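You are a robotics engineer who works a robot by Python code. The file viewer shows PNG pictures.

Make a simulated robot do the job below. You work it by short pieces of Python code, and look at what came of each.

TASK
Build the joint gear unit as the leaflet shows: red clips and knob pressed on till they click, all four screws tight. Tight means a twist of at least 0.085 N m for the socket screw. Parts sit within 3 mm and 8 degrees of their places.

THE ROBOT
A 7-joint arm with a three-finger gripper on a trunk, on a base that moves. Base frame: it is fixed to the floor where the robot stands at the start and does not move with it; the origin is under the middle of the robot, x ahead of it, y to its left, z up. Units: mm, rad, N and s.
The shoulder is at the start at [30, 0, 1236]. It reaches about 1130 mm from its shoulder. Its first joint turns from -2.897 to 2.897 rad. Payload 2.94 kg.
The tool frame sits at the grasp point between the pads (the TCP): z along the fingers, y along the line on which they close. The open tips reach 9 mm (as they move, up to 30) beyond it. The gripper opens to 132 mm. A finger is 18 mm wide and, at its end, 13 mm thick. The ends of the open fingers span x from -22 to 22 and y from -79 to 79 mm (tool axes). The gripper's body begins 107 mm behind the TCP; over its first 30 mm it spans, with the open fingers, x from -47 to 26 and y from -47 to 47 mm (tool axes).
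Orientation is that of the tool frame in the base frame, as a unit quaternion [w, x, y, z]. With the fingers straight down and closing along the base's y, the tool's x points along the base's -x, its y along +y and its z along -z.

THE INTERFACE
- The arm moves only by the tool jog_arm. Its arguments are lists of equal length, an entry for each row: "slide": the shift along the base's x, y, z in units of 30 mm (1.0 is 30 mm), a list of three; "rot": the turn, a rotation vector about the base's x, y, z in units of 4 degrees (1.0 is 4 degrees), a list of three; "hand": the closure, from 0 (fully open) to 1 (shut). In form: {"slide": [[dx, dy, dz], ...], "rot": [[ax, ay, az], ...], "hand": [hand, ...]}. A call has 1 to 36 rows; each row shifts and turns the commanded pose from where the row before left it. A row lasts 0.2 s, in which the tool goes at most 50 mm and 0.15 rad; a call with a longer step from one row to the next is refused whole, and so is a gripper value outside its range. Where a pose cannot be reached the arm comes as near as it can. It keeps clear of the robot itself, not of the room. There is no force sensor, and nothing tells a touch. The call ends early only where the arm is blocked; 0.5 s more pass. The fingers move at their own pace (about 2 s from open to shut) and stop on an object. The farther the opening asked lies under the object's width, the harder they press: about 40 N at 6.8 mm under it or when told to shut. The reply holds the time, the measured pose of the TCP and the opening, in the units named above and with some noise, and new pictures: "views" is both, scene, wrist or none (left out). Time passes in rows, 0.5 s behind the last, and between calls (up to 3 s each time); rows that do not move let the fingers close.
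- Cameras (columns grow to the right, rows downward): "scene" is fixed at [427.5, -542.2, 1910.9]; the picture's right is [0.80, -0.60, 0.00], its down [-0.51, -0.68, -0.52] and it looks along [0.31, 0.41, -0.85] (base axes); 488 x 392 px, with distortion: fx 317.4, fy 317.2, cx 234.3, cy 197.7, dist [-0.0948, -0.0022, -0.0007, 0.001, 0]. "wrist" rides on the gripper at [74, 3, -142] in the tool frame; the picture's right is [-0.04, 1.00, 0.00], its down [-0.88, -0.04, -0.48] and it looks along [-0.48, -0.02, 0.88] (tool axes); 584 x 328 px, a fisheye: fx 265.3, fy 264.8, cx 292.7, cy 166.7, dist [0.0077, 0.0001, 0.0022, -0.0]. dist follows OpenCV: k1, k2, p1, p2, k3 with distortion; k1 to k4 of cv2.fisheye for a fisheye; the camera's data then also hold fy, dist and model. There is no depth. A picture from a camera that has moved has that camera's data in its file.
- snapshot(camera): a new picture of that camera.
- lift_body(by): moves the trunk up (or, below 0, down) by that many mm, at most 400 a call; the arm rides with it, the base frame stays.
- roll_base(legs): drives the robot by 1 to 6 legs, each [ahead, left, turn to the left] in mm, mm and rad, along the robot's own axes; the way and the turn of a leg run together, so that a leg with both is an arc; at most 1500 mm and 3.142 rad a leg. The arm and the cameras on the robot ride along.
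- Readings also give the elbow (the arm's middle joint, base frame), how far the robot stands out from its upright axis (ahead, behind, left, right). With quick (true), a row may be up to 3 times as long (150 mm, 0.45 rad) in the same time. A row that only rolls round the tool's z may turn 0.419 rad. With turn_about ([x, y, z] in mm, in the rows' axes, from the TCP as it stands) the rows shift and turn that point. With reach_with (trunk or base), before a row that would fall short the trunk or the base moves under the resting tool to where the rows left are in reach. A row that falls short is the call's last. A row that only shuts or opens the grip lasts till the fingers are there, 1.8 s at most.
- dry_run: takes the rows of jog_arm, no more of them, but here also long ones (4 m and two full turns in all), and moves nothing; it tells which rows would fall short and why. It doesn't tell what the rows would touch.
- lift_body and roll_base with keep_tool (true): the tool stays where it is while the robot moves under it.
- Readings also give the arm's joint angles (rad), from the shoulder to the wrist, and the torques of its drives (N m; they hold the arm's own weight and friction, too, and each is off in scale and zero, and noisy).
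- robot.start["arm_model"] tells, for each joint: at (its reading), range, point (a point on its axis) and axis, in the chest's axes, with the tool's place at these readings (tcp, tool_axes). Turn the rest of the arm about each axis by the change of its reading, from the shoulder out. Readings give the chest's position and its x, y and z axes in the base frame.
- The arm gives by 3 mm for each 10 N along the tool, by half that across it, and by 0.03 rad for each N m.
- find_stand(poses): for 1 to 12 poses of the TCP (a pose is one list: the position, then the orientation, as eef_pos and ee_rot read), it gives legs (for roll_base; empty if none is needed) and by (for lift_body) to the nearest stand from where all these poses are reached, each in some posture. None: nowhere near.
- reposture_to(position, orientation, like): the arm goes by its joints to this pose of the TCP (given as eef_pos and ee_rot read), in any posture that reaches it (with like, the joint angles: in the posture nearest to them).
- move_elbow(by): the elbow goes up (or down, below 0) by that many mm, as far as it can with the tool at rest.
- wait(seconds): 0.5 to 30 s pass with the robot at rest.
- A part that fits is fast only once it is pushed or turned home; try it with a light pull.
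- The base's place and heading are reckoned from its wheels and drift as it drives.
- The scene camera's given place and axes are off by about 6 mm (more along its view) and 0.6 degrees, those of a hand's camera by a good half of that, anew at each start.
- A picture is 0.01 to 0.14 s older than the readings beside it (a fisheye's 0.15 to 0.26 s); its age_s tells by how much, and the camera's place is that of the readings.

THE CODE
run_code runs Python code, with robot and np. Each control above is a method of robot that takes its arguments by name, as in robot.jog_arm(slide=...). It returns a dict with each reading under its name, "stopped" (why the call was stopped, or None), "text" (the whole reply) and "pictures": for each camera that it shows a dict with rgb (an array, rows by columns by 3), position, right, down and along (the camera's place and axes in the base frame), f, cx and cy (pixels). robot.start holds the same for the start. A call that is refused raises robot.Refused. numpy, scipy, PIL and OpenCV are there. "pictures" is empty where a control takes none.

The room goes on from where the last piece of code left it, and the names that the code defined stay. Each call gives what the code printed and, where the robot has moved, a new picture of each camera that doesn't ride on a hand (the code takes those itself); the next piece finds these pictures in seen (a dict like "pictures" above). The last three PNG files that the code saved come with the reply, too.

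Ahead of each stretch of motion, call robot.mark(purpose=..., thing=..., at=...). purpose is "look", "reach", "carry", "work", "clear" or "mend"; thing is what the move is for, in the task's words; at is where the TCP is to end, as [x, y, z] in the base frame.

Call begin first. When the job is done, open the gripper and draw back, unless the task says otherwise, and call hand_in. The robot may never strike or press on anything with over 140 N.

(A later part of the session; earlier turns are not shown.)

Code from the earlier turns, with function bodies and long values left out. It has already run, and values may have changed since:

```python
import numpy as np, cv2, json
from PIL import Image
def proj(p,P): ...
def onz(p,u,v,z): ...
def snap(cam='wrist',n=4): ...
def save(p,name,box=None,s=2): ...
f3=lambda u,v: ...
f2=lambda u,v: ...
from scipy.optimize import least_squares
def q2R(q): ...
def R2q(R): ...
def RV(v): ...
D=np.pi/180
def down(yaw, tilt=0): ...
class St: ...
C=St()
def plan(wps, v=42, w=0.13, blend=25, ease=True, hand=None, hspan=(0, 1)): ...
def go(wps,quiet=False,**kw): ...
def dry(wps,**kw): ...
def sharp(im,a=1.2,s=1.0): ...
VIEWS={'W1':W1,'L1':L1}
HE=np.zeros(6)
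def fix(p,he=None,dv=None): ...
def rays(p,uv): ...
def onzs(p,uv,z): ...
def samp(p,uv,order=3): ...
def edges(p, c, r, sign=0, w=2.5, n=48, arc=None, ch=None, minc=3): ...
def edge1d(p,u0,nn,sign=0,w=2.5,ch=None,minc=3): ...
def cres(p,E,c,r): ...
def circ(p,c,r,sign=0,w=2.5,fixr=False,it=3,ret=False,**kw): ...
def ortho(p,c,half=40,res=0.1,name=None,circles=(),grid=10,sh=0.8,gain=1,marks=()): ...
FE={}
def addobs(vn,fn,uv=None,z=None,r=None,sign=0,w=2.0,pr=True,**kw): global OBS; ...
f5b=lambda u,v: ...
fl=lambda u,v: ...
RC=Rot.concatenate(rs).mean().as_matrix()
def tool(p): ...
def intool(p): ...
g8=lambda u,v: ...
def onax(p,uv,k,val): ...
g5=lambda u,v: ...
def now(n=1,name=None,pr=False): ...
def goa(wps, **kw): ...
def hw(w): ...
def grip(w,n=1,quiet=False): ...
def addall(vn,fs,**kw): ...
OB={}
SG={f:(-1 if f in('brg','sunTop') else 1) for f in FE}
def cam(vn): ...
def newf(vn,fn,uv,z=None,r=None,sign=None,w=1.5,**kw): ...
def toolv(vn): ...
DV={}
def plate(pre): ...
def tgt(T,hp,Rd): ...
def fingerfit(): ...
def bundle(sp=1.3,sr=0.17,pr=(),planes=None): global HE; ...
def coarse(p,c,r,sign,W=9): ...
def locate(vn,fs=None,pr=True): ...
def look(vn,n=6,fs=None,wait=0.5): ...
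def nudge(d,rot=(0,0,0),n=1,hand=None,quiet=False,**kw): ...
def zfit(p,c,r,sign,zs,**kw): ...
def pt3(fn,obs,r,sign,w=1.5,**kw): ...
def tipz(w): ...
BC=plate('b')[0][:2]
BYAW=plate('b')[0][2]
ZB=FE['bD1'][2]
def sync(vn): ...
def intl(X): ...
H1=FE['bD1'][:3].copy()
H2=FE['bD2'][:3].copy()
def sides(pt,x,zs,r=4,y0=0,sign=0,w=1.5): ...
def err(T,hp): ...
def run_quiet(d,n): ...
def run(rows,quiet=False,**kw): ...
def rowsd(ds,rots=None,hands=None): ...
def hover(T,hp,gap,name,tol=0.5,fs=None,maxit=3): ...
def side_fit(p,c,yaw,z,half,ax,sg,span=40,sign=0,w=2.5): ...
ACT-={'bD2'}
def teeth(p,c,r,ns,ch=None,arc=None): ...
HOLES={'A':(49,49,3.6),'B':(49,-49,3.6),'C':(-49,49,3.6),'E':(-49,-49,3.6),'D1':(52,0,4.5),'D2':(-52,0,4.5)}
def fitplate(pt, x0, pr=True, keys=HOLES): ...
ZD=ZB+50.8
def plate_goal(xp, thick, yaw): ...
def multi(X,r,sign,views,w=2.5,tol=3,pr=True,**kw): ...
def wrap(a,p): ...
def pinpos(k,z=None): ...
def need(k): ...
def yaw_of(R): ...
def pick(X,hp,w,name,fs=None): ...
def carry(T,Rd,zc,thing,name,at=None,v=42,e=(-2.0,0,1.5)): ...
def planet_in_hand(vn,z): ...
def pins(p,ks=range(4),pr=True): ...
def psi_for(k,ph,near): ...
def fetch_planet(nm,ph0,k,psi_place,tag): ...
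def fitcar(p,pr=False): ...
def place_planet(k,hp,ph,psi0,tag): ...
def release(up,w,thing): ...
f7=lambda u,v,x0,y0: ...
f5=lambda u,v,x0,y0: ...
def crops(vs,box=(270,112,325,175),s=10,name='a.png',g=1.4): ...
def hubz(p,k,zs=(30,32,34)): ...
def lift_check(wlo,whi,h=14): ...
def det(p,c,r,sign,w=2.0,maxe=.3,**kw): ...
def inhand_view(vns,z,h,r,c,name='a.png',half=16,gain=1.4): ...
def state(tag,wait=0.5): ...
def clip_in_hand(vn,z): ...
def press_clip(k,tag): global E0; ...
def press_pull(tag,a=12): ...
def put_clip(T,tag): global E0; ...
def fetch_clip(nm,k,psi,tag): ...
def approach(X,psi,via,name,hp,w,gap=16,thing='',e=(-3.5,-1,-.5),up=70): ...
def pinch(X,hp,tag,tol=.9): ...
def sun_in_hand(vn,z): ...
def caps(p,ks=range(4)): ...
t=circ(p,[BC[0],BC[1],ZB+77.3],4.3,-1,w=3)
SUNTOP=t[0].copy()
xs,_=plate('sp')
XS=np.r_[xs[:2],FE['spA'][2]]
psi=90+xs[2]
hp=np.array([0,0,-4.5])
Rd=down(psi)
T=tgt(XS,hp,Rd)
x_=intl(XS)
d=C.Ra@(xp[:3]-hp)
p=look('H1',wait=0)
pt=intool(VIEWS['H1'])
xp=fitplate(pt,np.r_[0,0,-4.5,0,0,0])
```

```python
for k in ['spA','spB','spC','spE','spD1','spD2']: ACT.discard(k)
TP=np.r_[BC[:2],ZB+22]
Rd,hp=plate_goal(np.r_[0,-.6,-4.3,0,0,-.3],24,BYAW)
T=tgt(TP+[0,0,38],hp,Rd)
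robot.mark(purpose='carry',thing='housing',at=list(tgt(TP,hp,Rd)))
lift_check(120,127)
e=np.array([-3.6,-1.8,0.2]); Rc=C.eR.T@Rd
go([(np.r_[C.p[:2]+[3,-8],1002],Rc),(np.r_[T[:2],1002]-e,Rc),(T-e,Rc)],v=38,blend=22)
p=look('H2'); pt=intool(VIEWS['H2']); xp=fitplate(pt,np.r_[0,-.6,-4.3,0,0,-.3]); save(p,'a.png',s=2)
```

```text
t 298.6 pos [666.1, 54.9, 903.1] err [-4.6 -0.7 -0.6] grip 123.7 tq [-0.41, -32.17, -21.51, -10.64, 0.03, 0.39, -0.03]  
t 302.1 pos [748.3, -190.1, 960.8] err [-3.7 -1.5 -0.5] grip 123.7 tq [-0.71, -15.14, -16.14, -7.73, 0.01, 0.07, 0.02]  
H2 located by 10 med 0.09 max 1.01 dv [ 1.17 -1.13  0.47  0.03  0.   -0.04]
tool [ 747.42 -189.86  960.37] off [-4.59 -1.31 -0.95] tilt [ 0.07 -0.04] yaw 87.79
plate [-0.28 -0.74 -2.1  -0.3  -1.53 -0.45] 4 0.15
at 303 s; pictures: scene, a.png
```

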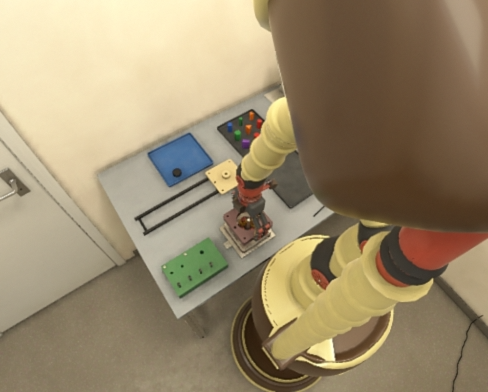

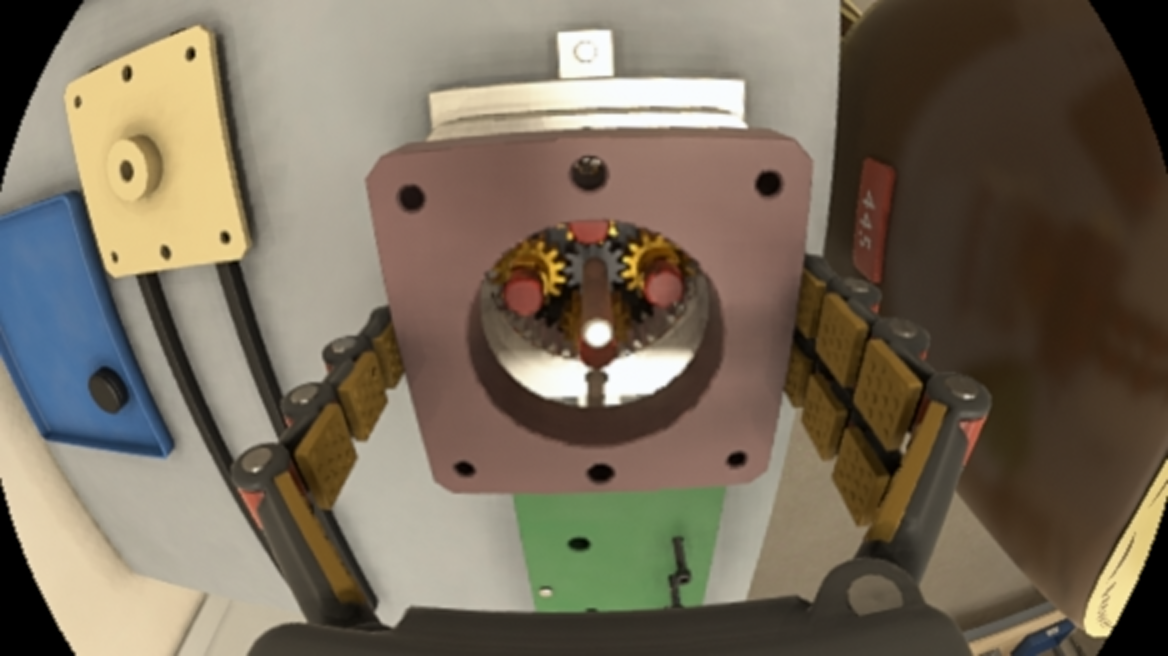

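```python
def fitplate2(pt,x0,keys=HOLES,extra={},pr=True,wt=.1):
    x=np.array(x0,float); H={**{k:HOLES[k] for k in keys},**extra}
    for w in(3,1.5,1.5):
        L=[];U=[];info={}
        for k,(a,b,r) in H.items():
            X=x[:3]+RV(x[3:]*D)@[a,b,0]
            try: c2,r2,E,e=circ(pt,X,r,1,w,ret=True)
            except Exception: continue
            info[k]=(round(r2,2),round(e,2),len(E))
            if e<.65 and abs(r2-r)<1 and len(E)>28: L.append([a,b,0]); U.append(proj(pt,c2)[0])
        L=np.array(L,float);U=np.array(U)
        s=least_squares(lambda x:np.r_[(proj(pt,x[:3]+L@RV(x[3:]*D).T)-U).ravel(),(x[3:5]-x0[3:5])*wt],x,loss='soft_l1',f_scale=.2); x=s.x
    if pr: print('plate',x.round(2),len(L),np.abs(s.fun).max().round(2),info)
    return x
for vn in('H0','H1','H2'):
    xp=fitplate2(intool(VIEWS[vn]),np.r_[0,-.6,17.2 if vn=='H0' else -4.3,0,0,-.3])
pt=intool(VIEWS['H2'])
print(circ(pt,xp[:3],39.4,1,w=2))
t=circ(p,SUNTOP,4.3,-1,w=2.5); print(t, SUNTOP)
print(H1,H2,ZD)
```

```text
plate [-0.79 -1.18 17.21 -0.29 -0.14  0.03] 6 0.16 {'A': (np.float64(3.71), 0.34, 48), 'B': (np.float64(3.65), 0.27, 48), 'C': (np.float64(3.63), 0.34, 48), 'E': (np.float64(3.44), 0.18, 48), 'D1': (np.float64(4.88), 0.4, 48), 'D2': (np.float64(4.51), 0.3, 48)}
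plate [-0.   -0.08 -3.63  0.11 -0.06  0.07] 6 0.22 {'A': (np.float64(3.96), 0.45, 48), 'B': (np.float64(3.75), 0.41, 48), 'C': (np.float64(3.55), 0.4, 48), 'E': (np.float64(3.63), 0.23, 48), 'D1': (np.float64(4.81), 0.51, 48), 'D2': (np.float64(4.44), 0.38, 48)}
plate [-0.12 -0.22 -3.24  0.23 -0.39  0.04] 6 0.59 {'A': (np.float64(3.65), 0.49, 48), 'B': (np.float64(3.7), 0.35, 48), 'C': (np.float64(3.5), 0.32, 48), 'E': (np.float64(3.58), 0.22, 48), 'D1': (np.float64(4.89), 0.46, 48), 'D2': (np.float64(4.65), 0.3, 48)}
(array([-0.28639587, -0.24924668, -3.24093926]), np.float64(39.298152933040335), 0.61, 48)
(array([ 748.93255145, -190.41125001,  959.12562052]), np.float64(4.146806162805968), 0.49, 48) [ 748.53152541 -190.31997092  959.12562052]
[ 800.54438184 -191.84929741  881.82562052] [ 696.18057734 -187.7987101   881.87724147] 932.6256205207586
at 303 s; pictures: none, as the robot has not moved
```

```python
xp=np.r_[-.08,-.15,-3.5,0.1,-.1,0.05]; Rd,hp=plate_goal(xp,24,BYAW); err(TP,hp)
run(rowsd([[1.3,0,-3],[0,0,-2.5]]))
p=look('H3'); err(TP,hp); t=circ(p,SUNTOP,4.3,-1,w=2.5); print(t); E0=C.e[2]
save(p,'a.png',box=(170,10,420,260),s=4)
```

```text
err [-1.1   0.08 36.05] tool axes [ -1.06  -0.01 -36.05]
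t 303.9 pos [749.3, -190.3, 955.5] err [-4.  -1.7 -0.3] grip 123.7 tq [-0.92, -16.37, -16.48, -7.56, -0.06, 0.06, -0.06]  
H3 located by 10 med 0.11 max 1.19 dv [ 0.88  0.12 -1.    0.11  0.04  0.06]
tool [ 748.83 -190.25  954.86] off [-4.47 -1.7  -0.97] tilt [0.03 0.01] yaw 87.84
  err [ 0.3  -0.3  30.53] tool axes [  0.33   0.28 -30.53]
(array([ 748.94640298, -190.48315285,  959.12562052]), np.float64(4.0792319441134754), 0.19, 46)
at 304 s; pictures: scene, a.png
```

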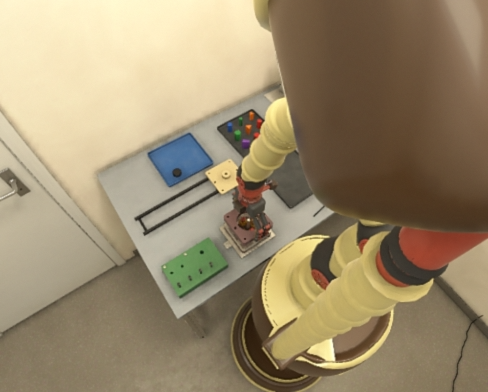

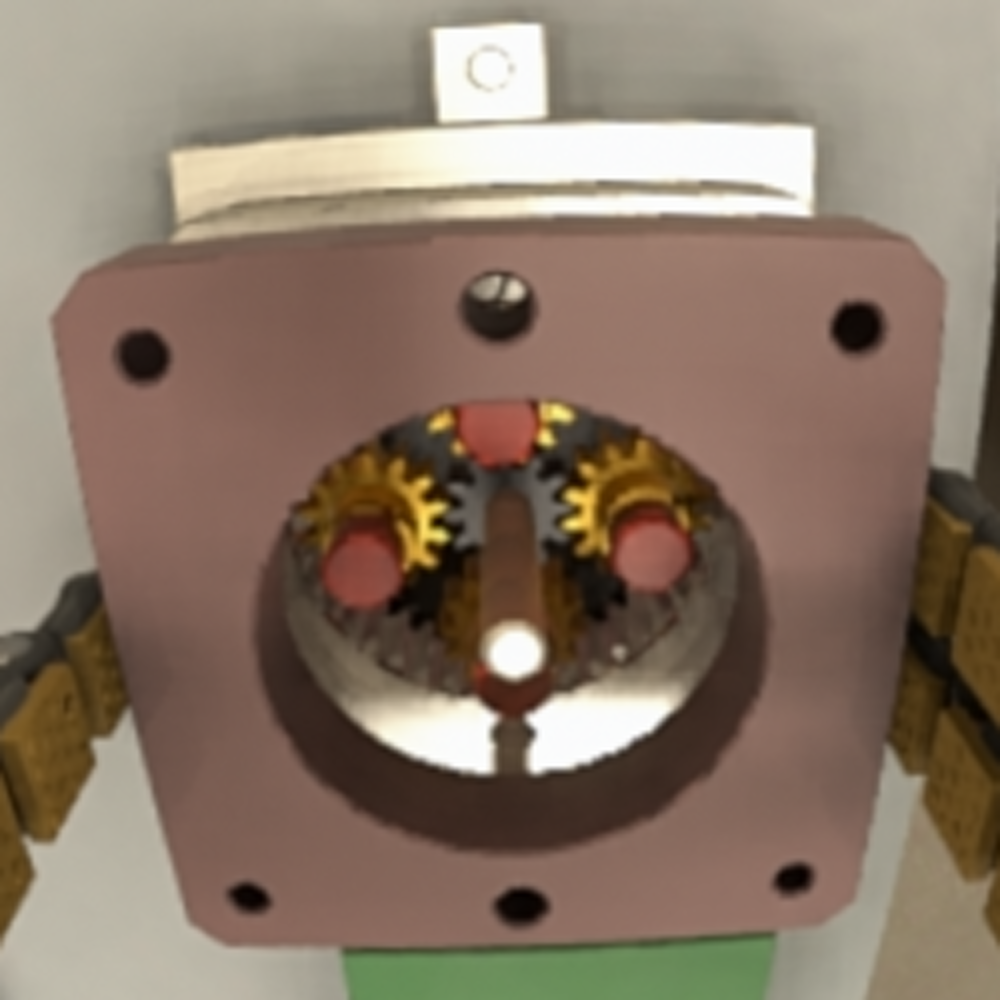

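```python
run(rowsd([[-.1,.1,-3],[0,0,-3],[0,0,-2]]))
p=look('H4'); err(TP,hp); print('force',(C.e[2]-E0)/.3); x2=fitplate2(intool(VIEWS['H4']),xp)
```

```text
t 305.5 pos [748.3, -190.8, 947.7] err [-4.9 -2.3 -0.1] grip 123.7 tq [-0.93, -16.67, -16.31, -7.55, -0.05, 0.23, 0.0]  
H4 located by 10 med 0.09 max 0.97 dv [0.63 0.36 0.33 0.07 0.14 0.03]
tool [ 749.26 -190.03  947.71] off [-3.95 -1.58 -0.12] tilt [ 0.02 -0.06] yaw 87.86
  err [ 0.72 -0.1  23.38] tool axes [  0.73   0.1  -23.38]
force 2.8214422656723555
plate [-0.12 -0.22 -3.28  0.19 -0.38  0.01] 6 0.74 {'A': (np.float64(3.67), 0.49, 48), 'B': (np.float64(3.69), 0.38, 48), 'C': (np.float64(3.51), 0.26, 48), 'E': (np.float64(3.58), 0.25, 48), 'D1': (np.float64(4.9), 0.42, 48), 'D2': (np.float64(4.68), 0.3, 48)}
at 306 s; pictures: scene
```

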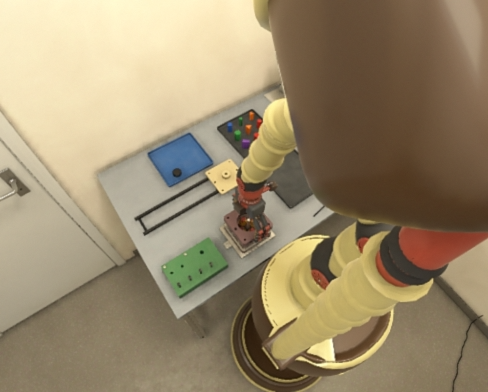

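```python
run(rowsd([[-.3,0,-6],[-.1,0,-7],[0,0,-6],[0,0,-3.5],[0,0,-2]]))
p=look('H5'); err(TP,hp); print('force',(C.e[2]-E0)/.3); x2=fitplate2(intool(VIEWS['H5']),xp); save(p,'a.png',s=2)
```

```text
t 307.2 pos [749.4, -188.8, 924.5] err [-3.4 -0.3  1.2] grip 123.7 tq [-1.0, -15.52, -15.56, -6.17, 0.31, 0.21, -0.26]  
H5 located by 8 med 0.09 max 0.28 dv [ 0.31 -0.21  1.09 -0.25  0.1  -0.09]
tool [ 748.78 -190.    925.99] off [-4.03 -1.55  2.66] tilt [-0.   -0.29] yaw 87.82
  err [ 0.23 -0.16  1.66] tool axes [ 0.23  0.16 -1.66]
force 12.094672769067833
plate [-0.27 -0.3  -3.24 -0.03 -0.48 -0.05] 6 0.56 {'A': (np.float64(3.63), 0.48, 48), 'B': (np.float64(3.73), 0.38, 48), 'C': (np.float64(3.54), 0.34, 48), 'E': (np.float64(3.66), 0.26, 48), 'D1': (np.float64(5.41), 0.17, 48), 'D2': (np.float64(5.09), 0.28, 35)}
at 308 s; pictures: scene, a.png
```

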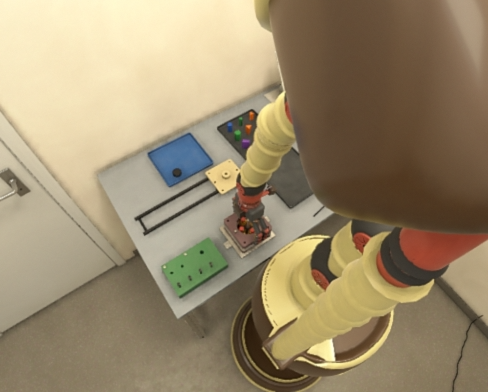

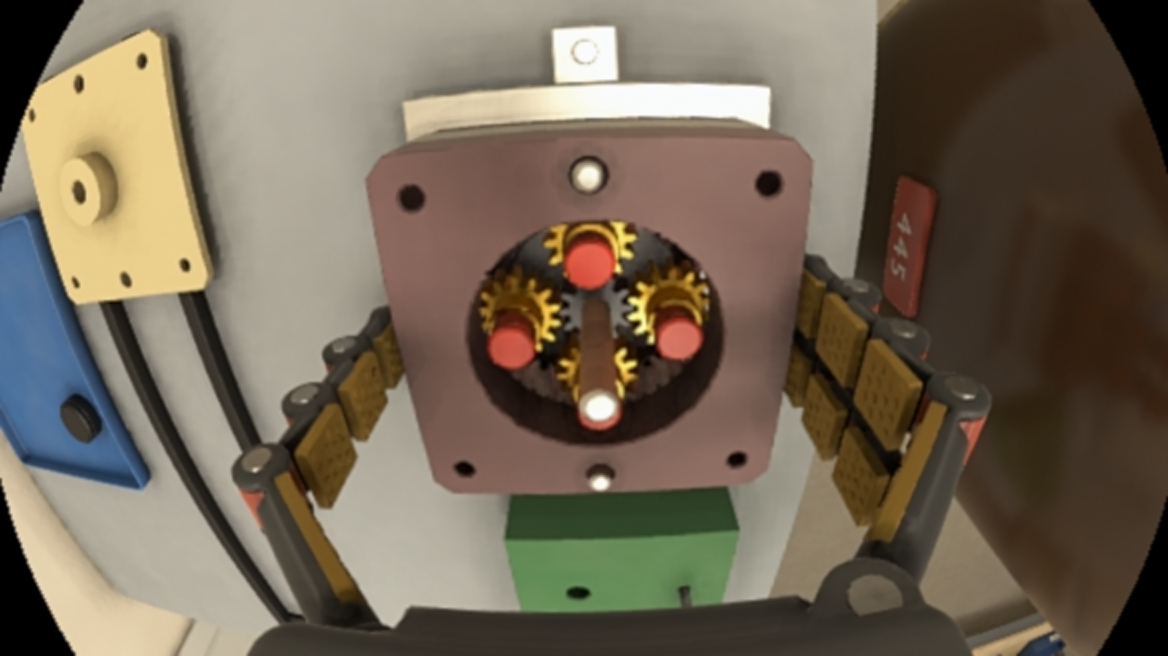

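```python
for k in ['rA','rB','rC','rE']: ACT.discard(k)
robot.mark(purpose='clear',thing='housing',at=[748,-185,1005])
run(rowsd([[0,0,1.5],[0,0,0]],hands=[C.h,0]),quiet=True)
run(rowsd([[0,0,8],[0,0,22],[1,2,28],[3,6,20]],hands=[0,0,0,hw(120)]))
p=look('H6'); save(p,'a.png',s=2)
def fitw(p,z,yaw=BYAW,keys='ABCE'):
    return fitplate2(p,np.r_[BC[:2],z,0,0,yaw],keys=keys,wt=.3)
xw=fitw(p,ZB+46.5); print(xw[2]-ZB)
```

```text
t 310.3 pos [752.9, -181.1, 1003.2] err [-3.9 -0.6  0.4] grip 120.6 tq [-0.91, -12.92, -14.29, -7.6, -0.04, 0.09, -0.02]  
H6 located by 11 med 0.12 max 1.01 dv [-0.32 -0.74 -0.81  0.01 -0.04 -0.09]
tool [ 752.82 -181.46 1002.31] off [-3.98 -1.01 -0.51] tilt [0.07 0.14] yaw 87.82
plate [ 748.05 -189.54  927.59    0.09    0.06   -2.28] 4 0.19 {'A': (np.float64(3.97), 0.3, 48), 'B': (np.float64(3.81), 0.18, 48), 'C': (np.float64(3.56), 0.19, 48), 'E': (np.float64(3.74), 0.14, 48)}
45.761420686436736
at 311 s; pictures: scene, a.png
```

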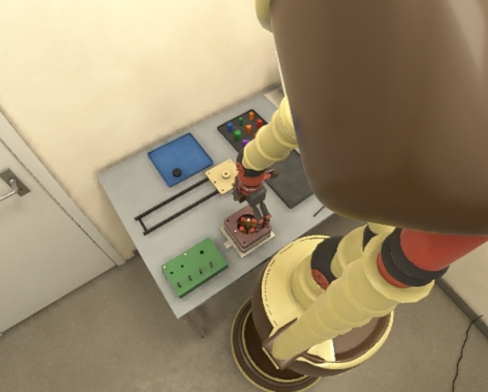

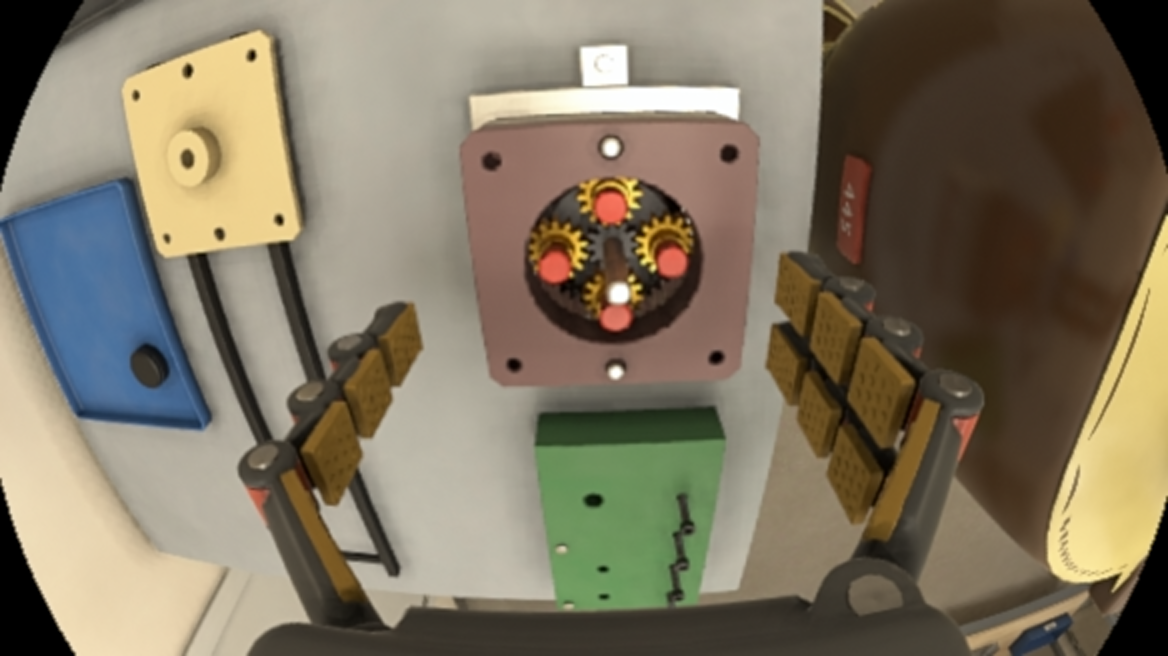

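```python
ZH=ZB+45.9
for k,(a,b,r) in HOLES.items():
    if k in 'ABCE':
        X=np.r_[xw[:2],ZH]+RV([0,0,xw[5]*D])@[a,b,0]; FE['h'+k]=np.r_[circ(p,X,3.7,1)[0],3.7]; SG['h'+k]=1; ACT.add('h'+k); print(k,FE['h'+k].round(2))
for vn in ['S3','H2','H3','H4','H5','H6']:
    try: print(vn,[np.round(x,2) for x in circ(cam(vn),[748.4,-190.2,958.8],4.3,-1,w=2.5)], cam(vn)['position'].round(1))
    except Exception as ex: print(vn,ex)
print(FE['cvHub'], plate('cv'))
```

```text
A [ 798.81 -142.61  927.73    3.7 ]
B [ 795.26 -240.42  927.73    3.7 ]
C [ 701.08 -138.55  927.73    3.7 ]
E [ 697.2  -236.48  927.73    3.7 ]
S3 [array([ 748.4 , -190.33,  958.8 ]), np.float64(4.24), np.float64(0.33), np.int64(48)] [ 820.4 -193.2 1152.9]
H2 [array([ 748.76, -190.41,  958.8 ]), np.float64(4.16), np.float64(0.49), np.int64(48)] [ 826.4 -193.4 1102.5]
H3 [array([ 748.76, -190.48,  958.8 ]), np.float64(4.09), np.float64(0.19), np.int64(46)] [ 827.9 -193.8 1096.9]
H4 [array([ 748.68, -190.22,  958.8 ]), np.float64(4.15), np.float64(0.35), np.int64(43)] [ 828.4 -193.4 1089.8]
H5 [array([ 747.31, -190.22,  958.8 ]), np.float64(3.8), np.float64(0.29), np.int64(48)] [ 827.9 -192.8 1068. ]
H6 [array([ 748.7 , -190.29,  958.8 ]), np.float64(4.1), np.float64(0.53), np.int64(48)] [ 831.8 -185.4 1144.4]
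[827.70308403  47.38313309 889.46184646   5.73022567] (array([827.69461372,  47.43490225,  -2.23444579,  48.96786691,  51.97787076]), np.float64(0.0545624365412678))
at 311 s; pictures: none, as the robot has not moved
```

```python
SUNTOP=np.array([748.5,-190.3,958.8])
print([round(tipz(w)+1.6,1) for w in(10,20,28,30,32,46)])
xc,_=plate('cv'); XC=np.r_[xc[:2],875.68]
hp=np.array([0,0,tipz(29)+1.6+1.6]); print(hp)
p=approach(XC,90+xc[2],[(np.array([780,-110,1005]),down(90+xc[2]))],'V0',hp,46,gap=20,thing='cover',e=(-3.3,-1.3,-.6),up=65)
err(XC,hp); pt=intool(VIEWS['V0']); xp=fitplate2(pt,np.r_[intl(XC),0,0,0]); save(p,'a.png',s=2)
```

```text
[np.float64(31.5), np.float64(31.8), np.float64(31.8), np.float64(31.7), np.float64(31.7), np.float64(31.0)]
[ 0.          0.         33.36092796]
t 313.5 pos [828.2, 47.8, 929.2] err [-2.8 -0.9 -0.4] grip 45.7 tq [-0.8, -28.32, -19.29, -8.94, 0.07, 0.15, 0.04]  
V0 located by 9 med 0.16 max 0.38 dv [-0.14 -0.74 -1.02 -0.02  0.05 -0.03]
tool [827.46  47.51 928.53] off [-3.54 -1.23 -1.11] tilt [-0.11  0.02] yaw 87.84
  err [-0.3   0.08 19.49] tool axes [ -0.34  -0.07 -19.49]
plate [ 0.34  0.05 52.81 -0.47  0.45  0.1 ] 4 0.07 {'A': (np.float64(3.56), 0.2, 48), 'B': (np.float64(3.74), 0.19, 48), 'C': (np.float64(3.47), 0.13, 9), 'E': (np.float64(3.6), 0.0, 1), 'D1': (np.float64(4.39), 0.13, 48), 'D2': (np.float64(4.52), 0.18, 48)}
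at 314 s; pictures: scene, a.png
```

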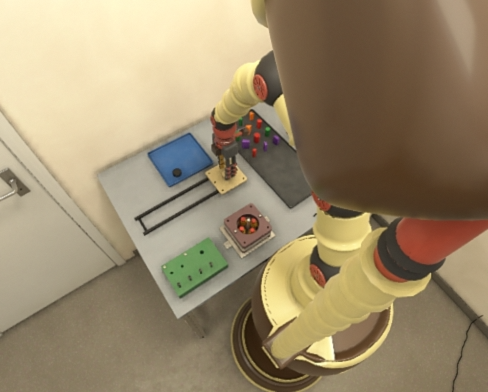

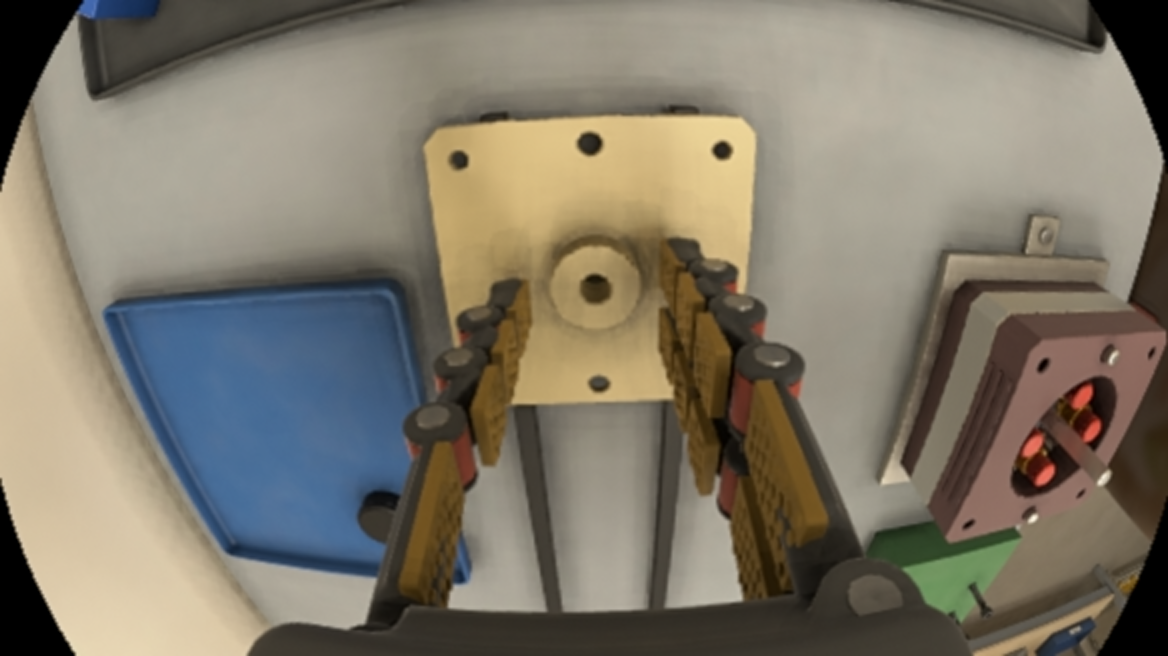

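```python
hb=circ(pt,[.3,0,52.8-13.8],17,0,w=3); print(hb)
assert hb[1]<19
d=err(XC,hp)
run(rowsd([[-d[0],-d[1],-d[2]*.65],[0,0,-d[2]*.35]]))
grip(2*hb[1]-10)
p=look('V1',wait=0,fs=[f for f in ACT if not f.startswith('cv')]); pt=intool(VIEWS['V1']); xp=fitplate2(pt,np.r_[hp,0,0,0],keys=['A','B','D1','D2']); save(p,'a.png',s=2)
```

```text
(array([ 0.39406406,  0.03038537, 39.        ]), np.float64(16.759015013276603), 0.38, 48)
  err [-0.3   0.08 19.49] tool axes [ -0.34  -0.07 -19.49]
t 315.1 pos [827.4, 48.2, 910.4] err [-3.9 -0.5  0.2] grip 45.7 tq [-0.06, -28.65, -18.98, -9.29, 0.02, 0.05, -0.01]  
t 316.2 pos [827.4, 48.3, 910.6] err [-3.9 -0.4  0.4] grip 32.8 tq [-0.37, -28.92, -18.61, -8.52, 0.01, 0.28, -0.02]  
V1 located by 3 med 0.01 max 0.03 dv [-1.04 -0.85 -0.48  0.1  -0.06 -0.16]
tool [827.5   46.45 909.58] off [-3.8  -2.21 -0.58] tilt [ 0.1 -0. ] yaw 87.69
plate [ 0.32  0.24 33.76 -0.01  0.22  0.15] 4 0.2 {'A': (np.float64(3.6), 0.14, 48), 'B': (np.float64(3.78), 0.23, 48), 'D1': (np.float64(4.42), 0.28, 48), 'D2': (np.float64(4.48), 0.18, 48)}
at 316 s; pictures: scene, a.png
```

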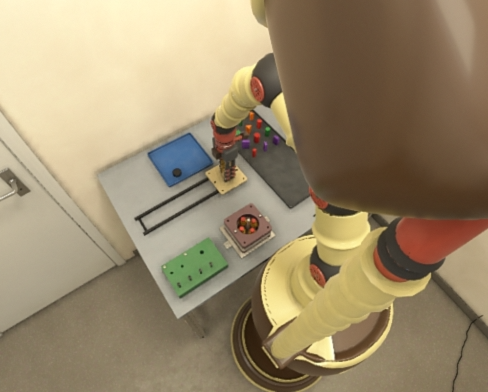

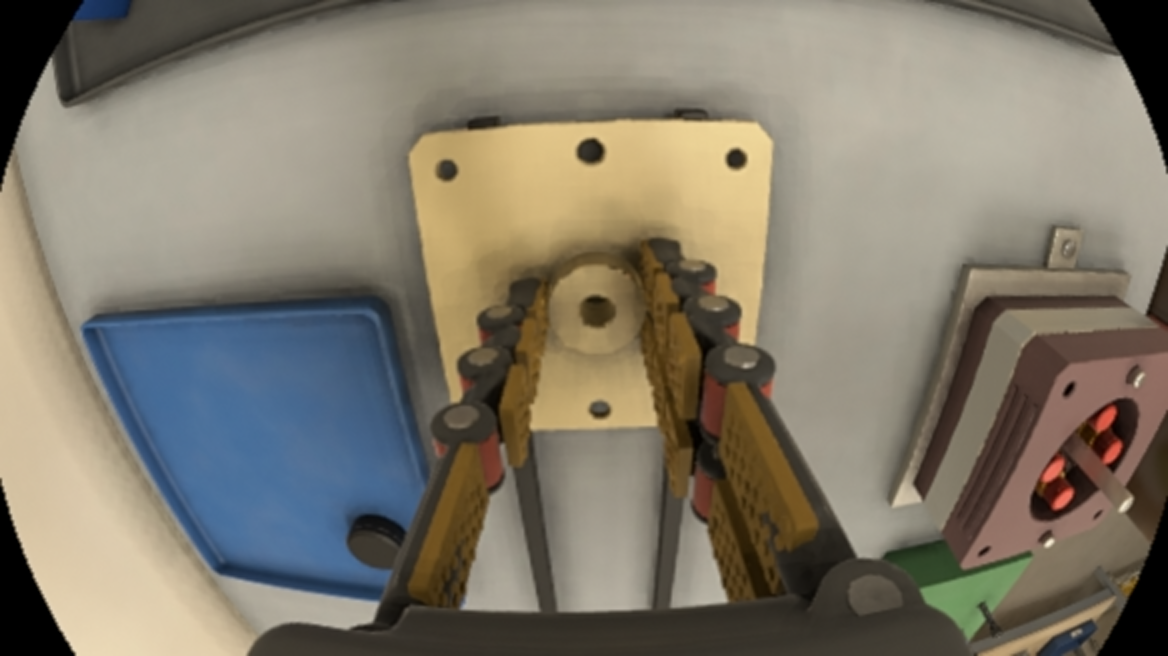

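```python
for k in [k for k in ACT if k.startswith('cv')]: ACT.discard(k)
for vn in ['H0','H1','H2','H3','H5','H6','S3','S2a']:
    try: print(vn,[np.round(x,2) for x in circ(cam(vn),[682,180,878],16.5,1,w=3,arc=[(20,220)])], cam(vn)['position'].round(1))
    except Exception as ex: print(vn,ex)
ims=[ortho(cam(vn),[682,180,878],half=35,res=0.175,gain=1.5,circles=[(682,180,16.5)]) for vn in ['H0','H1','H6','S3','V0','H3']]
Image.fromarray(np.vstack([np.hstack(ims[:3]),np.hstack(ims[3:])])).save('a.png')
print({k:FE[k].round(2) for k in ACT}); print([k for k in FE])
```

```text
H0 [array([682.87, 179.58, 878.  ]), np.float64(17.23), np.float64(0.18), np.int64(27)] [ 747.6   49.5 1052.6]
H1 [array([683.73, 177.86, 878.  ]), np.float64(17.22), np.float64(0.15), np.int64(27)] [ 747.    49.2 1031.9]
H2 [array([682.84, 179.03, 878.  ]), np.float64(16.99), np.float64(0.14), np.int64(27)] [ 826.4 -193.4 1102.5]
H3 [array([682.61, 179.5 , 878.  ]), np.float64(16.74), np.float64(0.17), np.int64(27)] [ 827.9 -193.8 1096.9]
H5 [array([683.15, 177.7 , 878.  ]), np.float64(16.92), np.float64(0.16), np.int64(27)] [ 827.9 -192.8 1068. ]
H6 [array([683.02, 179.1 , 878.  ]), np.float64(16.88), np.float64(0.19), np.int64(27)] [ 831.8 -185.4 1144.4]
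S3 [array([682.79, 178.85, 878.  ]), np.float64(16.93), np.float64(0.19), np.int64(27)] [ 820.4 -193.2 1152.9]
S2a [array([682.76, 178.76, 878.  ]), np.float64(17.07), np.float64(0.16), np.int64(27)] [ 821.2 -195.  1161. ]
{'hB': array([ 795.26, -240.42,  927.73,    3.7 ]), 'stud2': array([ 439.71, -137.3 ,  896.26,    4.  ]), 'hC': array([ 701.08, -138.55,  927.73,    3.7 ]), 'ghole': array([ 568.95, -167.42,  895.  ,    7.21]), 'stud1': array([ 520.2 , -140.55,  896.82,    4.  ]), 'sc1': array([ 566.62, -227.69,  924.75,    3.09]), 'hA': array([ 798.81, -142.61,  927.73,    3.7 ]), 'sc2': array([ 526.6 , -226.06,  925.02,    3.1 ]), 'hE': array([ 697.2 , -236.48,  927.73,    3.7 ])}
['cvA', 'cvD1', 'cvB', 'cvC', 'cvD2', 'cvE', 'cvHub', 'spD1', 'spB', 'spE', 'spA', 'spC', 'spD2', 'rgD1', 'rgA', 'rgD2', 'bD1', 'bD2', 'bA', 'bB', 'bC', 'bE', 'brg', 'sunTop', 'peg3', 'pink', 'white', 'knob', 'pl1', 'pl4', 'clA', 'pinE', 'pinS', 'pinW', 'pinN', 'stud1', 'stud2', 'rgB', 'rgC', 'rgE', 'dw1', 'dw2', 'sc1', 'sc2', 'ghole', 'cE', 'cN', 'cW', 'cS', 'rA', 'rB', 'rC', 'rE', 'pl2', 'pl3', 'cl1', 'cl2', 'cl3', 'cl4', 'hA', 'hB', 'hC', 'hE']
at 316 s; pictures: a.png
```

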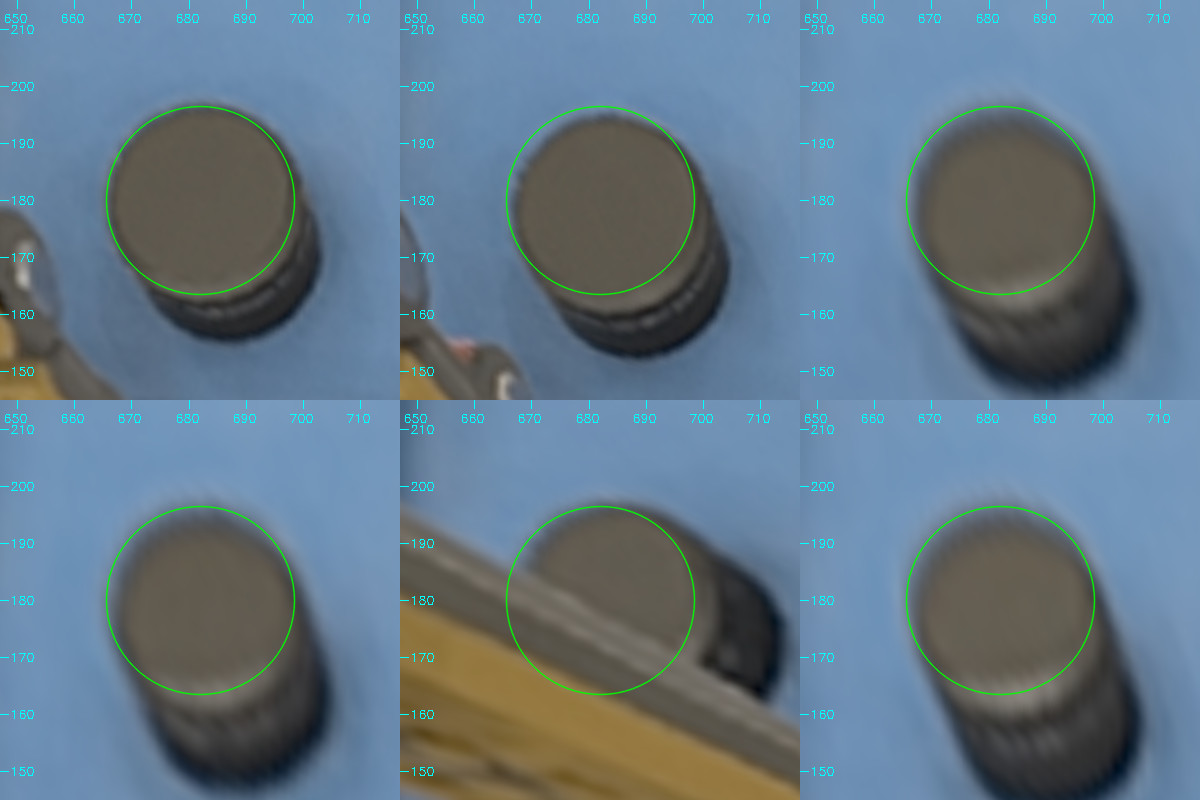

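```python
def patch(p,X,half,res):
    n=int(round(2*half/res))+1; g=np.linspace(-half,half,n); A,B=np.meshgrid(g,g)
    uv=proj(p,np.stack([X[0]+A.ravel(),X[1]+B.ravel(),np.full(A.size,X[2])],1)).astype(np.float32)
    return cv2.remap(p['rgb'].astype(np.float32),uv[:,0].reshape(n,n),uv[:,1].reshape(n,n),cv2.INTER_CUBIC)
def pmatch(p,ref,X,half=10,srch=4,res=.4):
    a=patch(ref,X,half,res); b=patch(p,X,half+srch,res); m=cv2.matchTemplate(b,a,cv2.TM_CCOEFF_NORMED)
    j,i=np.unravel_index(m.argmax(),m.shape)
    if min(i,j)==0 or max(i,j)==m.shape[0]-1: return None,0
    q=m[j-1:j+2,i-1:i+2].astype(float); g=np.array([q[1,2]-q[1,0],q[2,1]-q[0,1]])/2
    H=np.array([[q[1,2]+q[1,0]-2*q[1,1],(q[2,2]+q[0,0]-q[0,2]-q[2,0])/4],[0,q[2,1]+q[0,1]-2*q[1,1]]]); H[1,0]=H[0,1]
    s=np.clip(-np.linalg.solve(H,g),-1,1)
    return (np.array([i,j])+s-(m.shape[0]-1)/2)*res,float(m.max())
ref=cam('H6'); PT={}
for k,(u,v,z0,hf) in dict(lug=(604,60,866,14),bN=(471,97,866,8),bS=(739,89,866,8),trayc=(207,427,873,12),rail=(393,572,866,10),gS=(724,441,895,8),gN=(537,443,895,8),knob=(147,364,876,22)).items():
    best=[]
    for z in np.arange(z0-12,z0+12.1,1):
        X=onz(ref,u/2-.25,v/2-.25,z); a=patch(ref,X,hf,.5); sc=[]
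        for vn in ['H2','H3','H5','S3','S2b','V0']:
            sc.append(cv2.matchTemplate(patch(cam(vn),X,hf,.5),a,cv2.TM_CCOEFF_NORMED)[0,0])
        best.append((z,np.array(sc)))
    S=np.array([b[1] for b in best]); ok=S.max(0)>.9; zi=S[:,ok].sum(1).argmax() if ok.any() else 12
    X=onz(ref,u/2-.25,v/2-.25,best[zi][0]); PT[k]=(X,hf); print(k,X.round(1),S.max(0).round(2),[best[i][0] for i in S.argmax(0)])
```

```text
lug [ 837.  -193.5  864. ] [0.99 0.99 0.99 0.99 0.99 0.4 ] [np.float64(867.0), np.float64(869.0), np.float64(862.0), np.float64(863.0), np.float64(862.0), np.float64(862.0)]
bN [ 825. -124.  866.] [0.99 0.99 0.99 0.99 0.99 0.87] [np.float64(865.0), np.float64(867.0), np.float64(867.0), np.float64(866.0), np.float64(863.0), np.float64(865.0)]
bS [ 819.6 -261.8  868. ] [ 0.99  0.99  0.99  1.    0.99 -0.33] [np.float64(860.0), np.float64(860.0), np.float64(874.0), np.float64(864.0), np.float64(862.0), np.float64(854.0)]
trayc [625.  139.2 874. ] [0.99 0.99 0.98 0.72 0.69 0.72] [np.float64(876.0), np.float64(875.0), np.float64(874.0), np.float64(865.0), np.float64(885.0), np.float64(873.0)]
rail [446.9  26.1 867. ] [ 0.54  0.49  0.32 -0.43  0.99  0.  ] [np.float64(854.0), np.float64(854.0), np.float64(878.0), np.float64(878.0), np.float64(867.0), np.float64(854.0)]
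gS [ 620.1 -251.2  901. ] [0.32 0.85 0.99 0.84 0.44 0.82] [np.float64(907.0), np.float64(907.0), np.float64(901.0), np.float64(883.0), np.float64(907.0), np.float64(893.0)]
gN [ 627.3 -137.8  899. ] [0.33 0.69 0.98 0.99 0.29 0.26] [np.float64(907.0), np.float64(907.0), np.float64(900.0), np.float64(886.0), np.float64(883.0), np.float64(884.0)]
knob [685.9 178.  873. ] [0.98 0.97 0.94 0.99 0.99 0.58] [np.float64(874.0), np.float64(874.0), np.float64(873.0), np.float64(869.0), np.float64(871.0), np.float64(864.0)]
at 316 s; pictures: none, as the robot has not moved
```

```python
REF='H6'
for k in ['rail','gS','gN']: PT.pop(k)
def look2(vn,wait=0.5,fs=None,new=True,ref=None):
    if new:
        if wait: robot.wait(seconds=wait)
        now(6,vn)
    locate(vn,fs,pr=False); x=np.r_[DV[vn][:3],DV[vn][3:]/D]; r_=cam(ref or REF)
    circs=[(FE[f][:3],u,.12) for (v_,f),u in OB.items() if v_==vn and f in (ACT if fs is None else fs)]
    for st in range(2):
        p=fix(VIEWS[vn],dv=np.r_[x[:3],x[3:]*D]); obs=list(circs); used=[]
        for k,(X,hf) in PT.items():
            u=proj(p,X)[0]
            if not(8<u[0]<576 and 8<u[1]<300): continue
            s,m=pmatch(p,r_,X,hf,srch=6 if st==0 else 3)
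            if s is not None and m>.93: obs.append((X,proj(p,X+np.r_[s,0])[0],.15)); used.append(k)
        Pw=np.array([o[0] for o in obs]);U=np.array([o[1] for o in obs]);sg=np.array([o[2] for o in obs])[:,None]
        res=lambda x:np.r_[((proj(fix(VIEWS[vn],dv=np.r_[x[:3],x[3:]*D]),Pw)-U)/sg).ravel(),x[:3]/1.5,x[3:]/.15]
        x=least_squares(res,x,loss='soft_l1',f_scale=1.5).x
    DV[vn]=np.r_[x[:3],x[3:]*D]; e_=np.linalg.norm(res(x)[:2*len(obs)].reshape(-1,2)*sg,axis=1)
    P,R=toolv(vn)
    if new: C.P=P; C.Ra=R; C.e=P-C.p; C.eR=R@C.R.T
    print(vn,len(circs),used,'res',e_.round(2),'dv',x.round(2)); print('tool',P.round(2),'off',C.e.round(2),'tilt',(R[:2,2]/D).round(2),'yaw',round(np.arctan2(R[0,0],-R[1,0])/D,2))
    return cam(vn)
TC=np.r_[BC[:2],ZH]; Rd,hp=plate_goal(np.r_[.3,.2,33.8,0,0,.15],6,BYAW)
T=tgt(np.r_[SUNTOP[:2],SUNTOP[2]+6],hp,Rd)
robot.mark(purpose='carry',thing='cover',at=list(tgt(TC,hp,Rd)))
lift_check(31,35)
e=np.array([-4.0,-1.3,-0.4]); Rc=C.eR.T@Rd
go([(np.r_[C.p[:2]+[-3,-10],T[2]+18],Rc),(np.r_[T[:2],T[2]+18]-e,Rc),(T-e,Rc)],v=38,blend=18)
p=look2('V2',fs=['stud1','stud2','ghole','sc1','sc2']); pt=intool(VIEWS['V2']); xp=fitplate2(pt,np.r_[.3,.2,33.8,0,0,.15],keys=['A','B','D1','D2']); save(p,'a.png',s=2)
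```

```text
t 317.3 pos [827.5, 48.3, 923.9] err [-3.8 -0.4 -0.3] grip 32.8 tq [0.1, -29.77, -20.55, -10.08, 0.0, 0.13, -0.08]  
t 320.7 pos [749.2, -189.0, 1004.4] err [-3.  -0.2 -0.6] grip 32.8 tq [-0.22, -13.58, -15.23, -8.57, 0.05, 0.0, -0.03]  
V2 4 ['lug', 'bN', 'bS', 'trayc', 'knob'] res [0.36 0.76 0.37 0.2  0.18 0.09 0.09 0.11 0.06] dv [-0.57 -0.64 -0.04  0.04 -0.02 -0.03]
tool [  69.03 -356.6  2075.15] off [-683.17 -167.81 1070.15] tilt [-0.09 -0.01] yaw 87.81
Traceback (most recent call last):
  File "code129", line 31, in <module>
    p=look2('V2',fs=['stud1','stud2','ghole','sc1','sc2']); pt=intool(VIEWS['V2']); xp=fitplate2(pt,np.r_[.3,.2,33.8,0,0,.15],keys=['A','B','D1','D2']); save(p,'a.png',s=2)
                                                                                       ~~~~~~~~~^^^^^^^^^^^^^^^^^^^^^^^^^^^^^^^^^^^^^^^^^^^^^^^^^^^^^^^
  File "code119", line 13, in fitplate2
    s=least_squares(lambda x:np.r_[(proj(pt,x[:3]+L@RV(x[3:]*D).T)-U).ravel(),(x[3:5]-x0[3:5])*wt],x,loss='soft_l1',f_scale=.2); x=s.x
  File "code119", line 13, in <lambda>
    s=least_squares(lambda x:np.r_[(proj(pt,x[:3]+L@RV(x[3:]*D).T)-U).ravel(),(x[3:5]-x0[3:5])*wt],x,loss='soft_l1',f_scale=.2); x=s.x
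                                                  ~^~~~~~~~~~~~~~
ValueError: matmul: Input operand 1 has a mismatch in its core dimension 0, with gufunc signature (n?,k),(k,m?)->(n?,m?) (size 3 is different from 0)
at 321 s; pictures: scene
```

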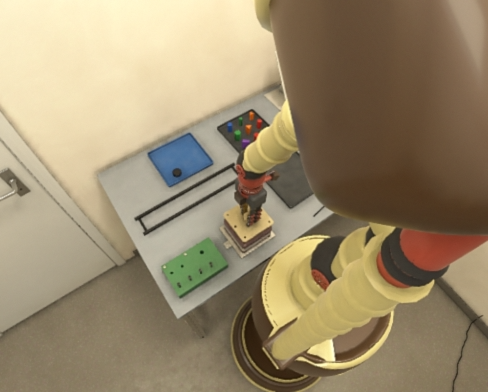

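```python
print(RC, HE); TCV=TC.copy()
print(pt['position'], VIEWS['V1'].keys())
for k,v in list(globals().items()):
    if isinstance(v,np.ndarray) and v.shape==(3,) and abs(v[2]+142)<3: print(k,v)
    if isinstance(v,dict) and 'position' in v and np.shape(v['position'])==(3,) and abs(v['position'][2]+142)<4: print(k,v['position'])
```

```text
[[-0.04317553 -0.87790333 -0.47688743]
 [ 0.9990675  -0.03789689 -0.02068718]
 [ 0.0000888  -0.47733591  0.8787209 ]] [-2.86758354 -4.04285568 -2.67619081  0.00093366 -0.00226891 -0.00108814]
[ 753.38132987 -192.40906407  927.30354128] dict_keys(['position', 'right', 'down', 'along', 'f', 'cx', 'cy', 'fy', 'dist', 'model', 'age_s', 'rgb'])
at 321 s; pictures: none, as the robot has not moved
```

```python
sol=[]
for vn,Pk in [('H6',[752.82,-181.46,1002.31]),('V0',[827.46,47.51,928.53]),('V1',[827.5,46.45,909.58]),('H5',[748.78,-190.,925.99])]:
    def f_(t):
        global TC
        TC=t; return toolv(vn)[0]-Pk
    sol.append(least_squares(f_,[74,3,-142.]).x)
print(np.round(sol,3)); TC=np.mean(sol,0)
look2('V2',fs=['stud1','stud2','ghole','sc1','sc2'],new=False); C.P,C.Ra=toolv('V2'); C.e=C.P-C.p; C.eR=C.Ra@C.R.T; print(C.e)
p=cam('V2'); pt=intool(VIEWS['V2']); xp=fitplate2(pt,np.r_[.3,.2,33.8,0,0,.15],keys=['A','B','D1','D2']); save(p,'a.png',s=2)
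Rd,hp=plate_goal(xp,6,BYAW); err(SUNTOP,hp); print(yaw_of(Rd))
```

```text
[[  74.302    3.204 -141.602]
 [  74.297    3.205 -141.597]
 [  74.301    3.203 -141.597]
 [  74.295    3.202 -141.597]]
V2 4 ['lug', 'bN', 'bS', 'trayc', 'knob'] res [0.36 0.76 0.37 0.2  0.18 0.09 0.09 0.11 0.06] dv [-0.57 -0.64 -0.04  0.04 -0.02 -0.03]
tool [ 748.27 -189.62 1004.68] off [-683.17 -167.81 1070.15] tilt [-0.09 -0.01] yaw 87.81
[-3.9341002  -0.82784858 -0.31753706]
plate [ 0.4   0.24 33.63 -0.07  0.05  0.08] 4 0.12 {'A': (np.float64(3.75), 0.19, 48), 'B': (np.float64(3.7), 0.15, 48), 'D1': (np.float64(4.41), 0.38, 48), 'D2': (np.float64(4.35), 0.17, 48)}
  err [0.1  0.42 6.25] tool axes [ 0.08 -0.42 -6.25]
87.89506107050279
at 321 s; pictures: a.png
```

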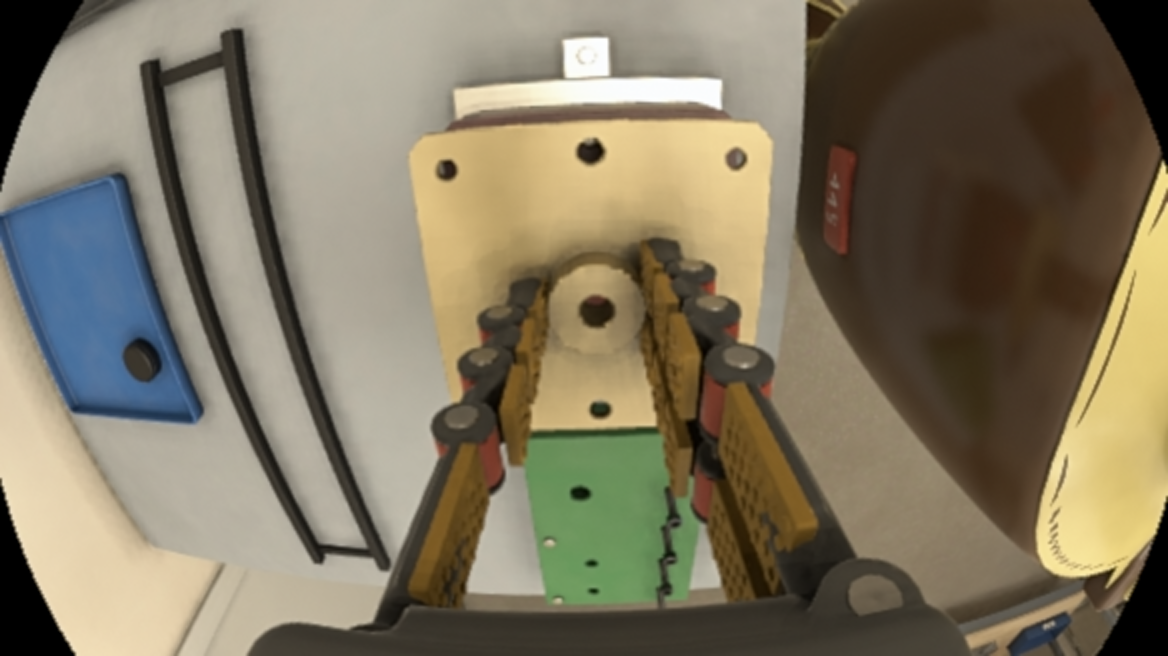

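```python
E0=C.e[2]; FS=['stud1','stud2','ghole','sc1','sc2']
run(rowsd([[0,-.2,-4],[0,0,-4],[0,0,-4]]))
p=look2('V3',fs=FS); err(TCV,hp); print('force',(C.e[2]-E0)/.3); x2=fitplate2(intool(VIEWS['V3']),xp,keys=['A','B','D1','D2'])
save(p,'a.png',box=(190,10,400,240),s=4)
```

```text
t 323.0 pos [748.1, -190.2, 992.8] err [-4.1 -1.2 -0.2] grip 32.8 tq [0.0, -13.01, -15.3, -8.22, 0.11, 0.09, -0.04]  
V3 4 ['lug', 'bN', 'bS', 'trayc', 'knob'] res [0.37 0.78 0.37 0.23 0.04 0.1  0.05 0.05 0.03] dv [-0.09 -0.74 -0.54 -0.05 -0.01 -0.05]
tool [ 748.08 -190.44  993.67] off [-4.13 -1.45  0.67] tilt [-0.   -0.06] yaw 87.8
  err [ 0.04 -0.99 26.31] tool axes [  0.07   1.01 -26.31]
force 3.278365731723246
plate [ 0.35  0.23 33.84 -0.4   0.18  0.03] 4 0.16 {'A': (np.float64(3.61), 0.19, 48), 'B': (np.float64(3.66), 0.22, 48), 'D1': (np.float64(4.53), 0.34, 48), 'D2': (np.float64(4.43), 0.11, 48)}
at 323 s; pictures: scene, a.png
```

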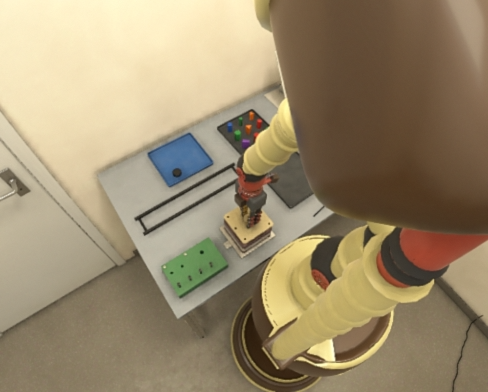

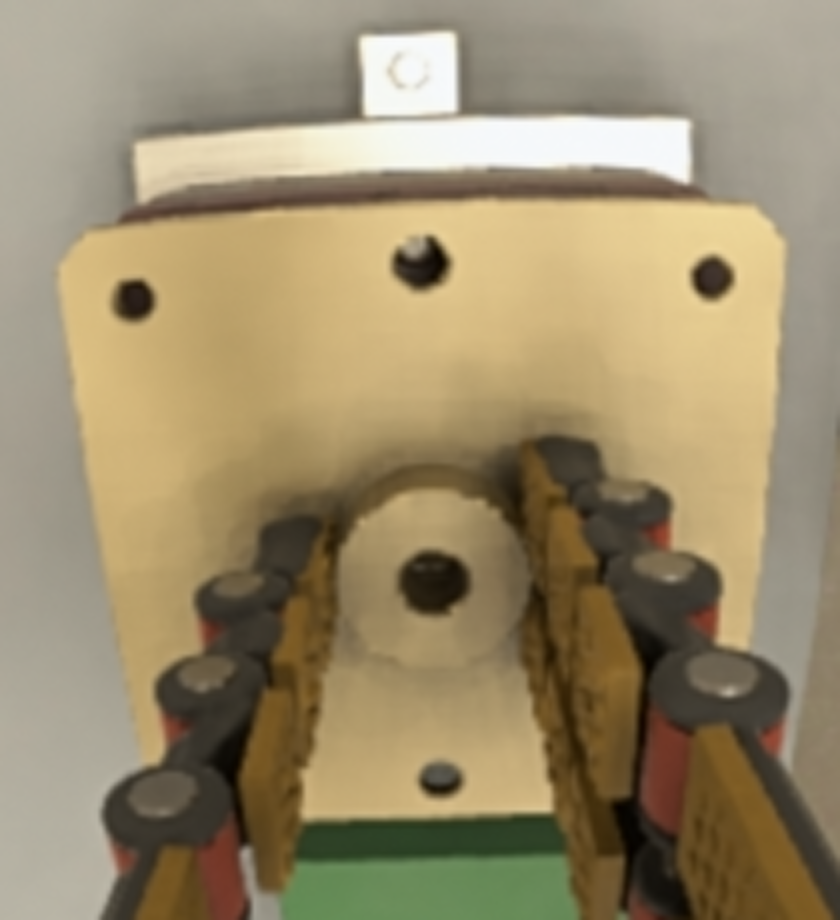

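```python
run(rowsd([[0,.3,-6],[0,.4,-7],[0,.2,-6]]))
p=look2('V4',fs=FS); err(TCV,hp); print('force',(C.e[2]-E0)/.3); x2=fitplate2(intool(VIEWS['V4']),xp,keys=['A','B','D1','D2'])
save(p,'a.png',box=(190,10,400,240),s=4)
```

```text
t 324.5 pos [749.3, -189.0, 973.8] err [-2.9 -0.9 -0.2] grip 32.8 tq [0.06, -13.97, -15.0, -7.2, 0.06, 0.04, -0.04]  
V4 3 ['lug', 'bN', 'bS', 'trayc', 'knob'] res [0.32 0.34 0.33 0.09 0.11 0.06 0.03 0.05] dv [ 0.75 -0.24 -0.92  0.11 -0.11 -0.06]
tool [ 748.13 -190.01  973.42] off [-4.08 -1.92 -0.58] tilt [0.04 0.03] yaw 87.8
  err [ 0.12 -0.5   6.06] tool axes [ 0.15  0.49 -6.06]
force -0.8863489037598054
plate [ 0.34  0.16 33.95 -0.71  0.08  0.  ] 4 0.27 {'A': (np.float64(3.52), 0.2, 48), 'B': (np.float64(3.67), 0.15, 48), 'D1': (np.float64(4.63), 0.27, 48), 'D2': (np.float64(4.43), 0.19, 37)}
at 325 s; pictures: scene, a.png
```

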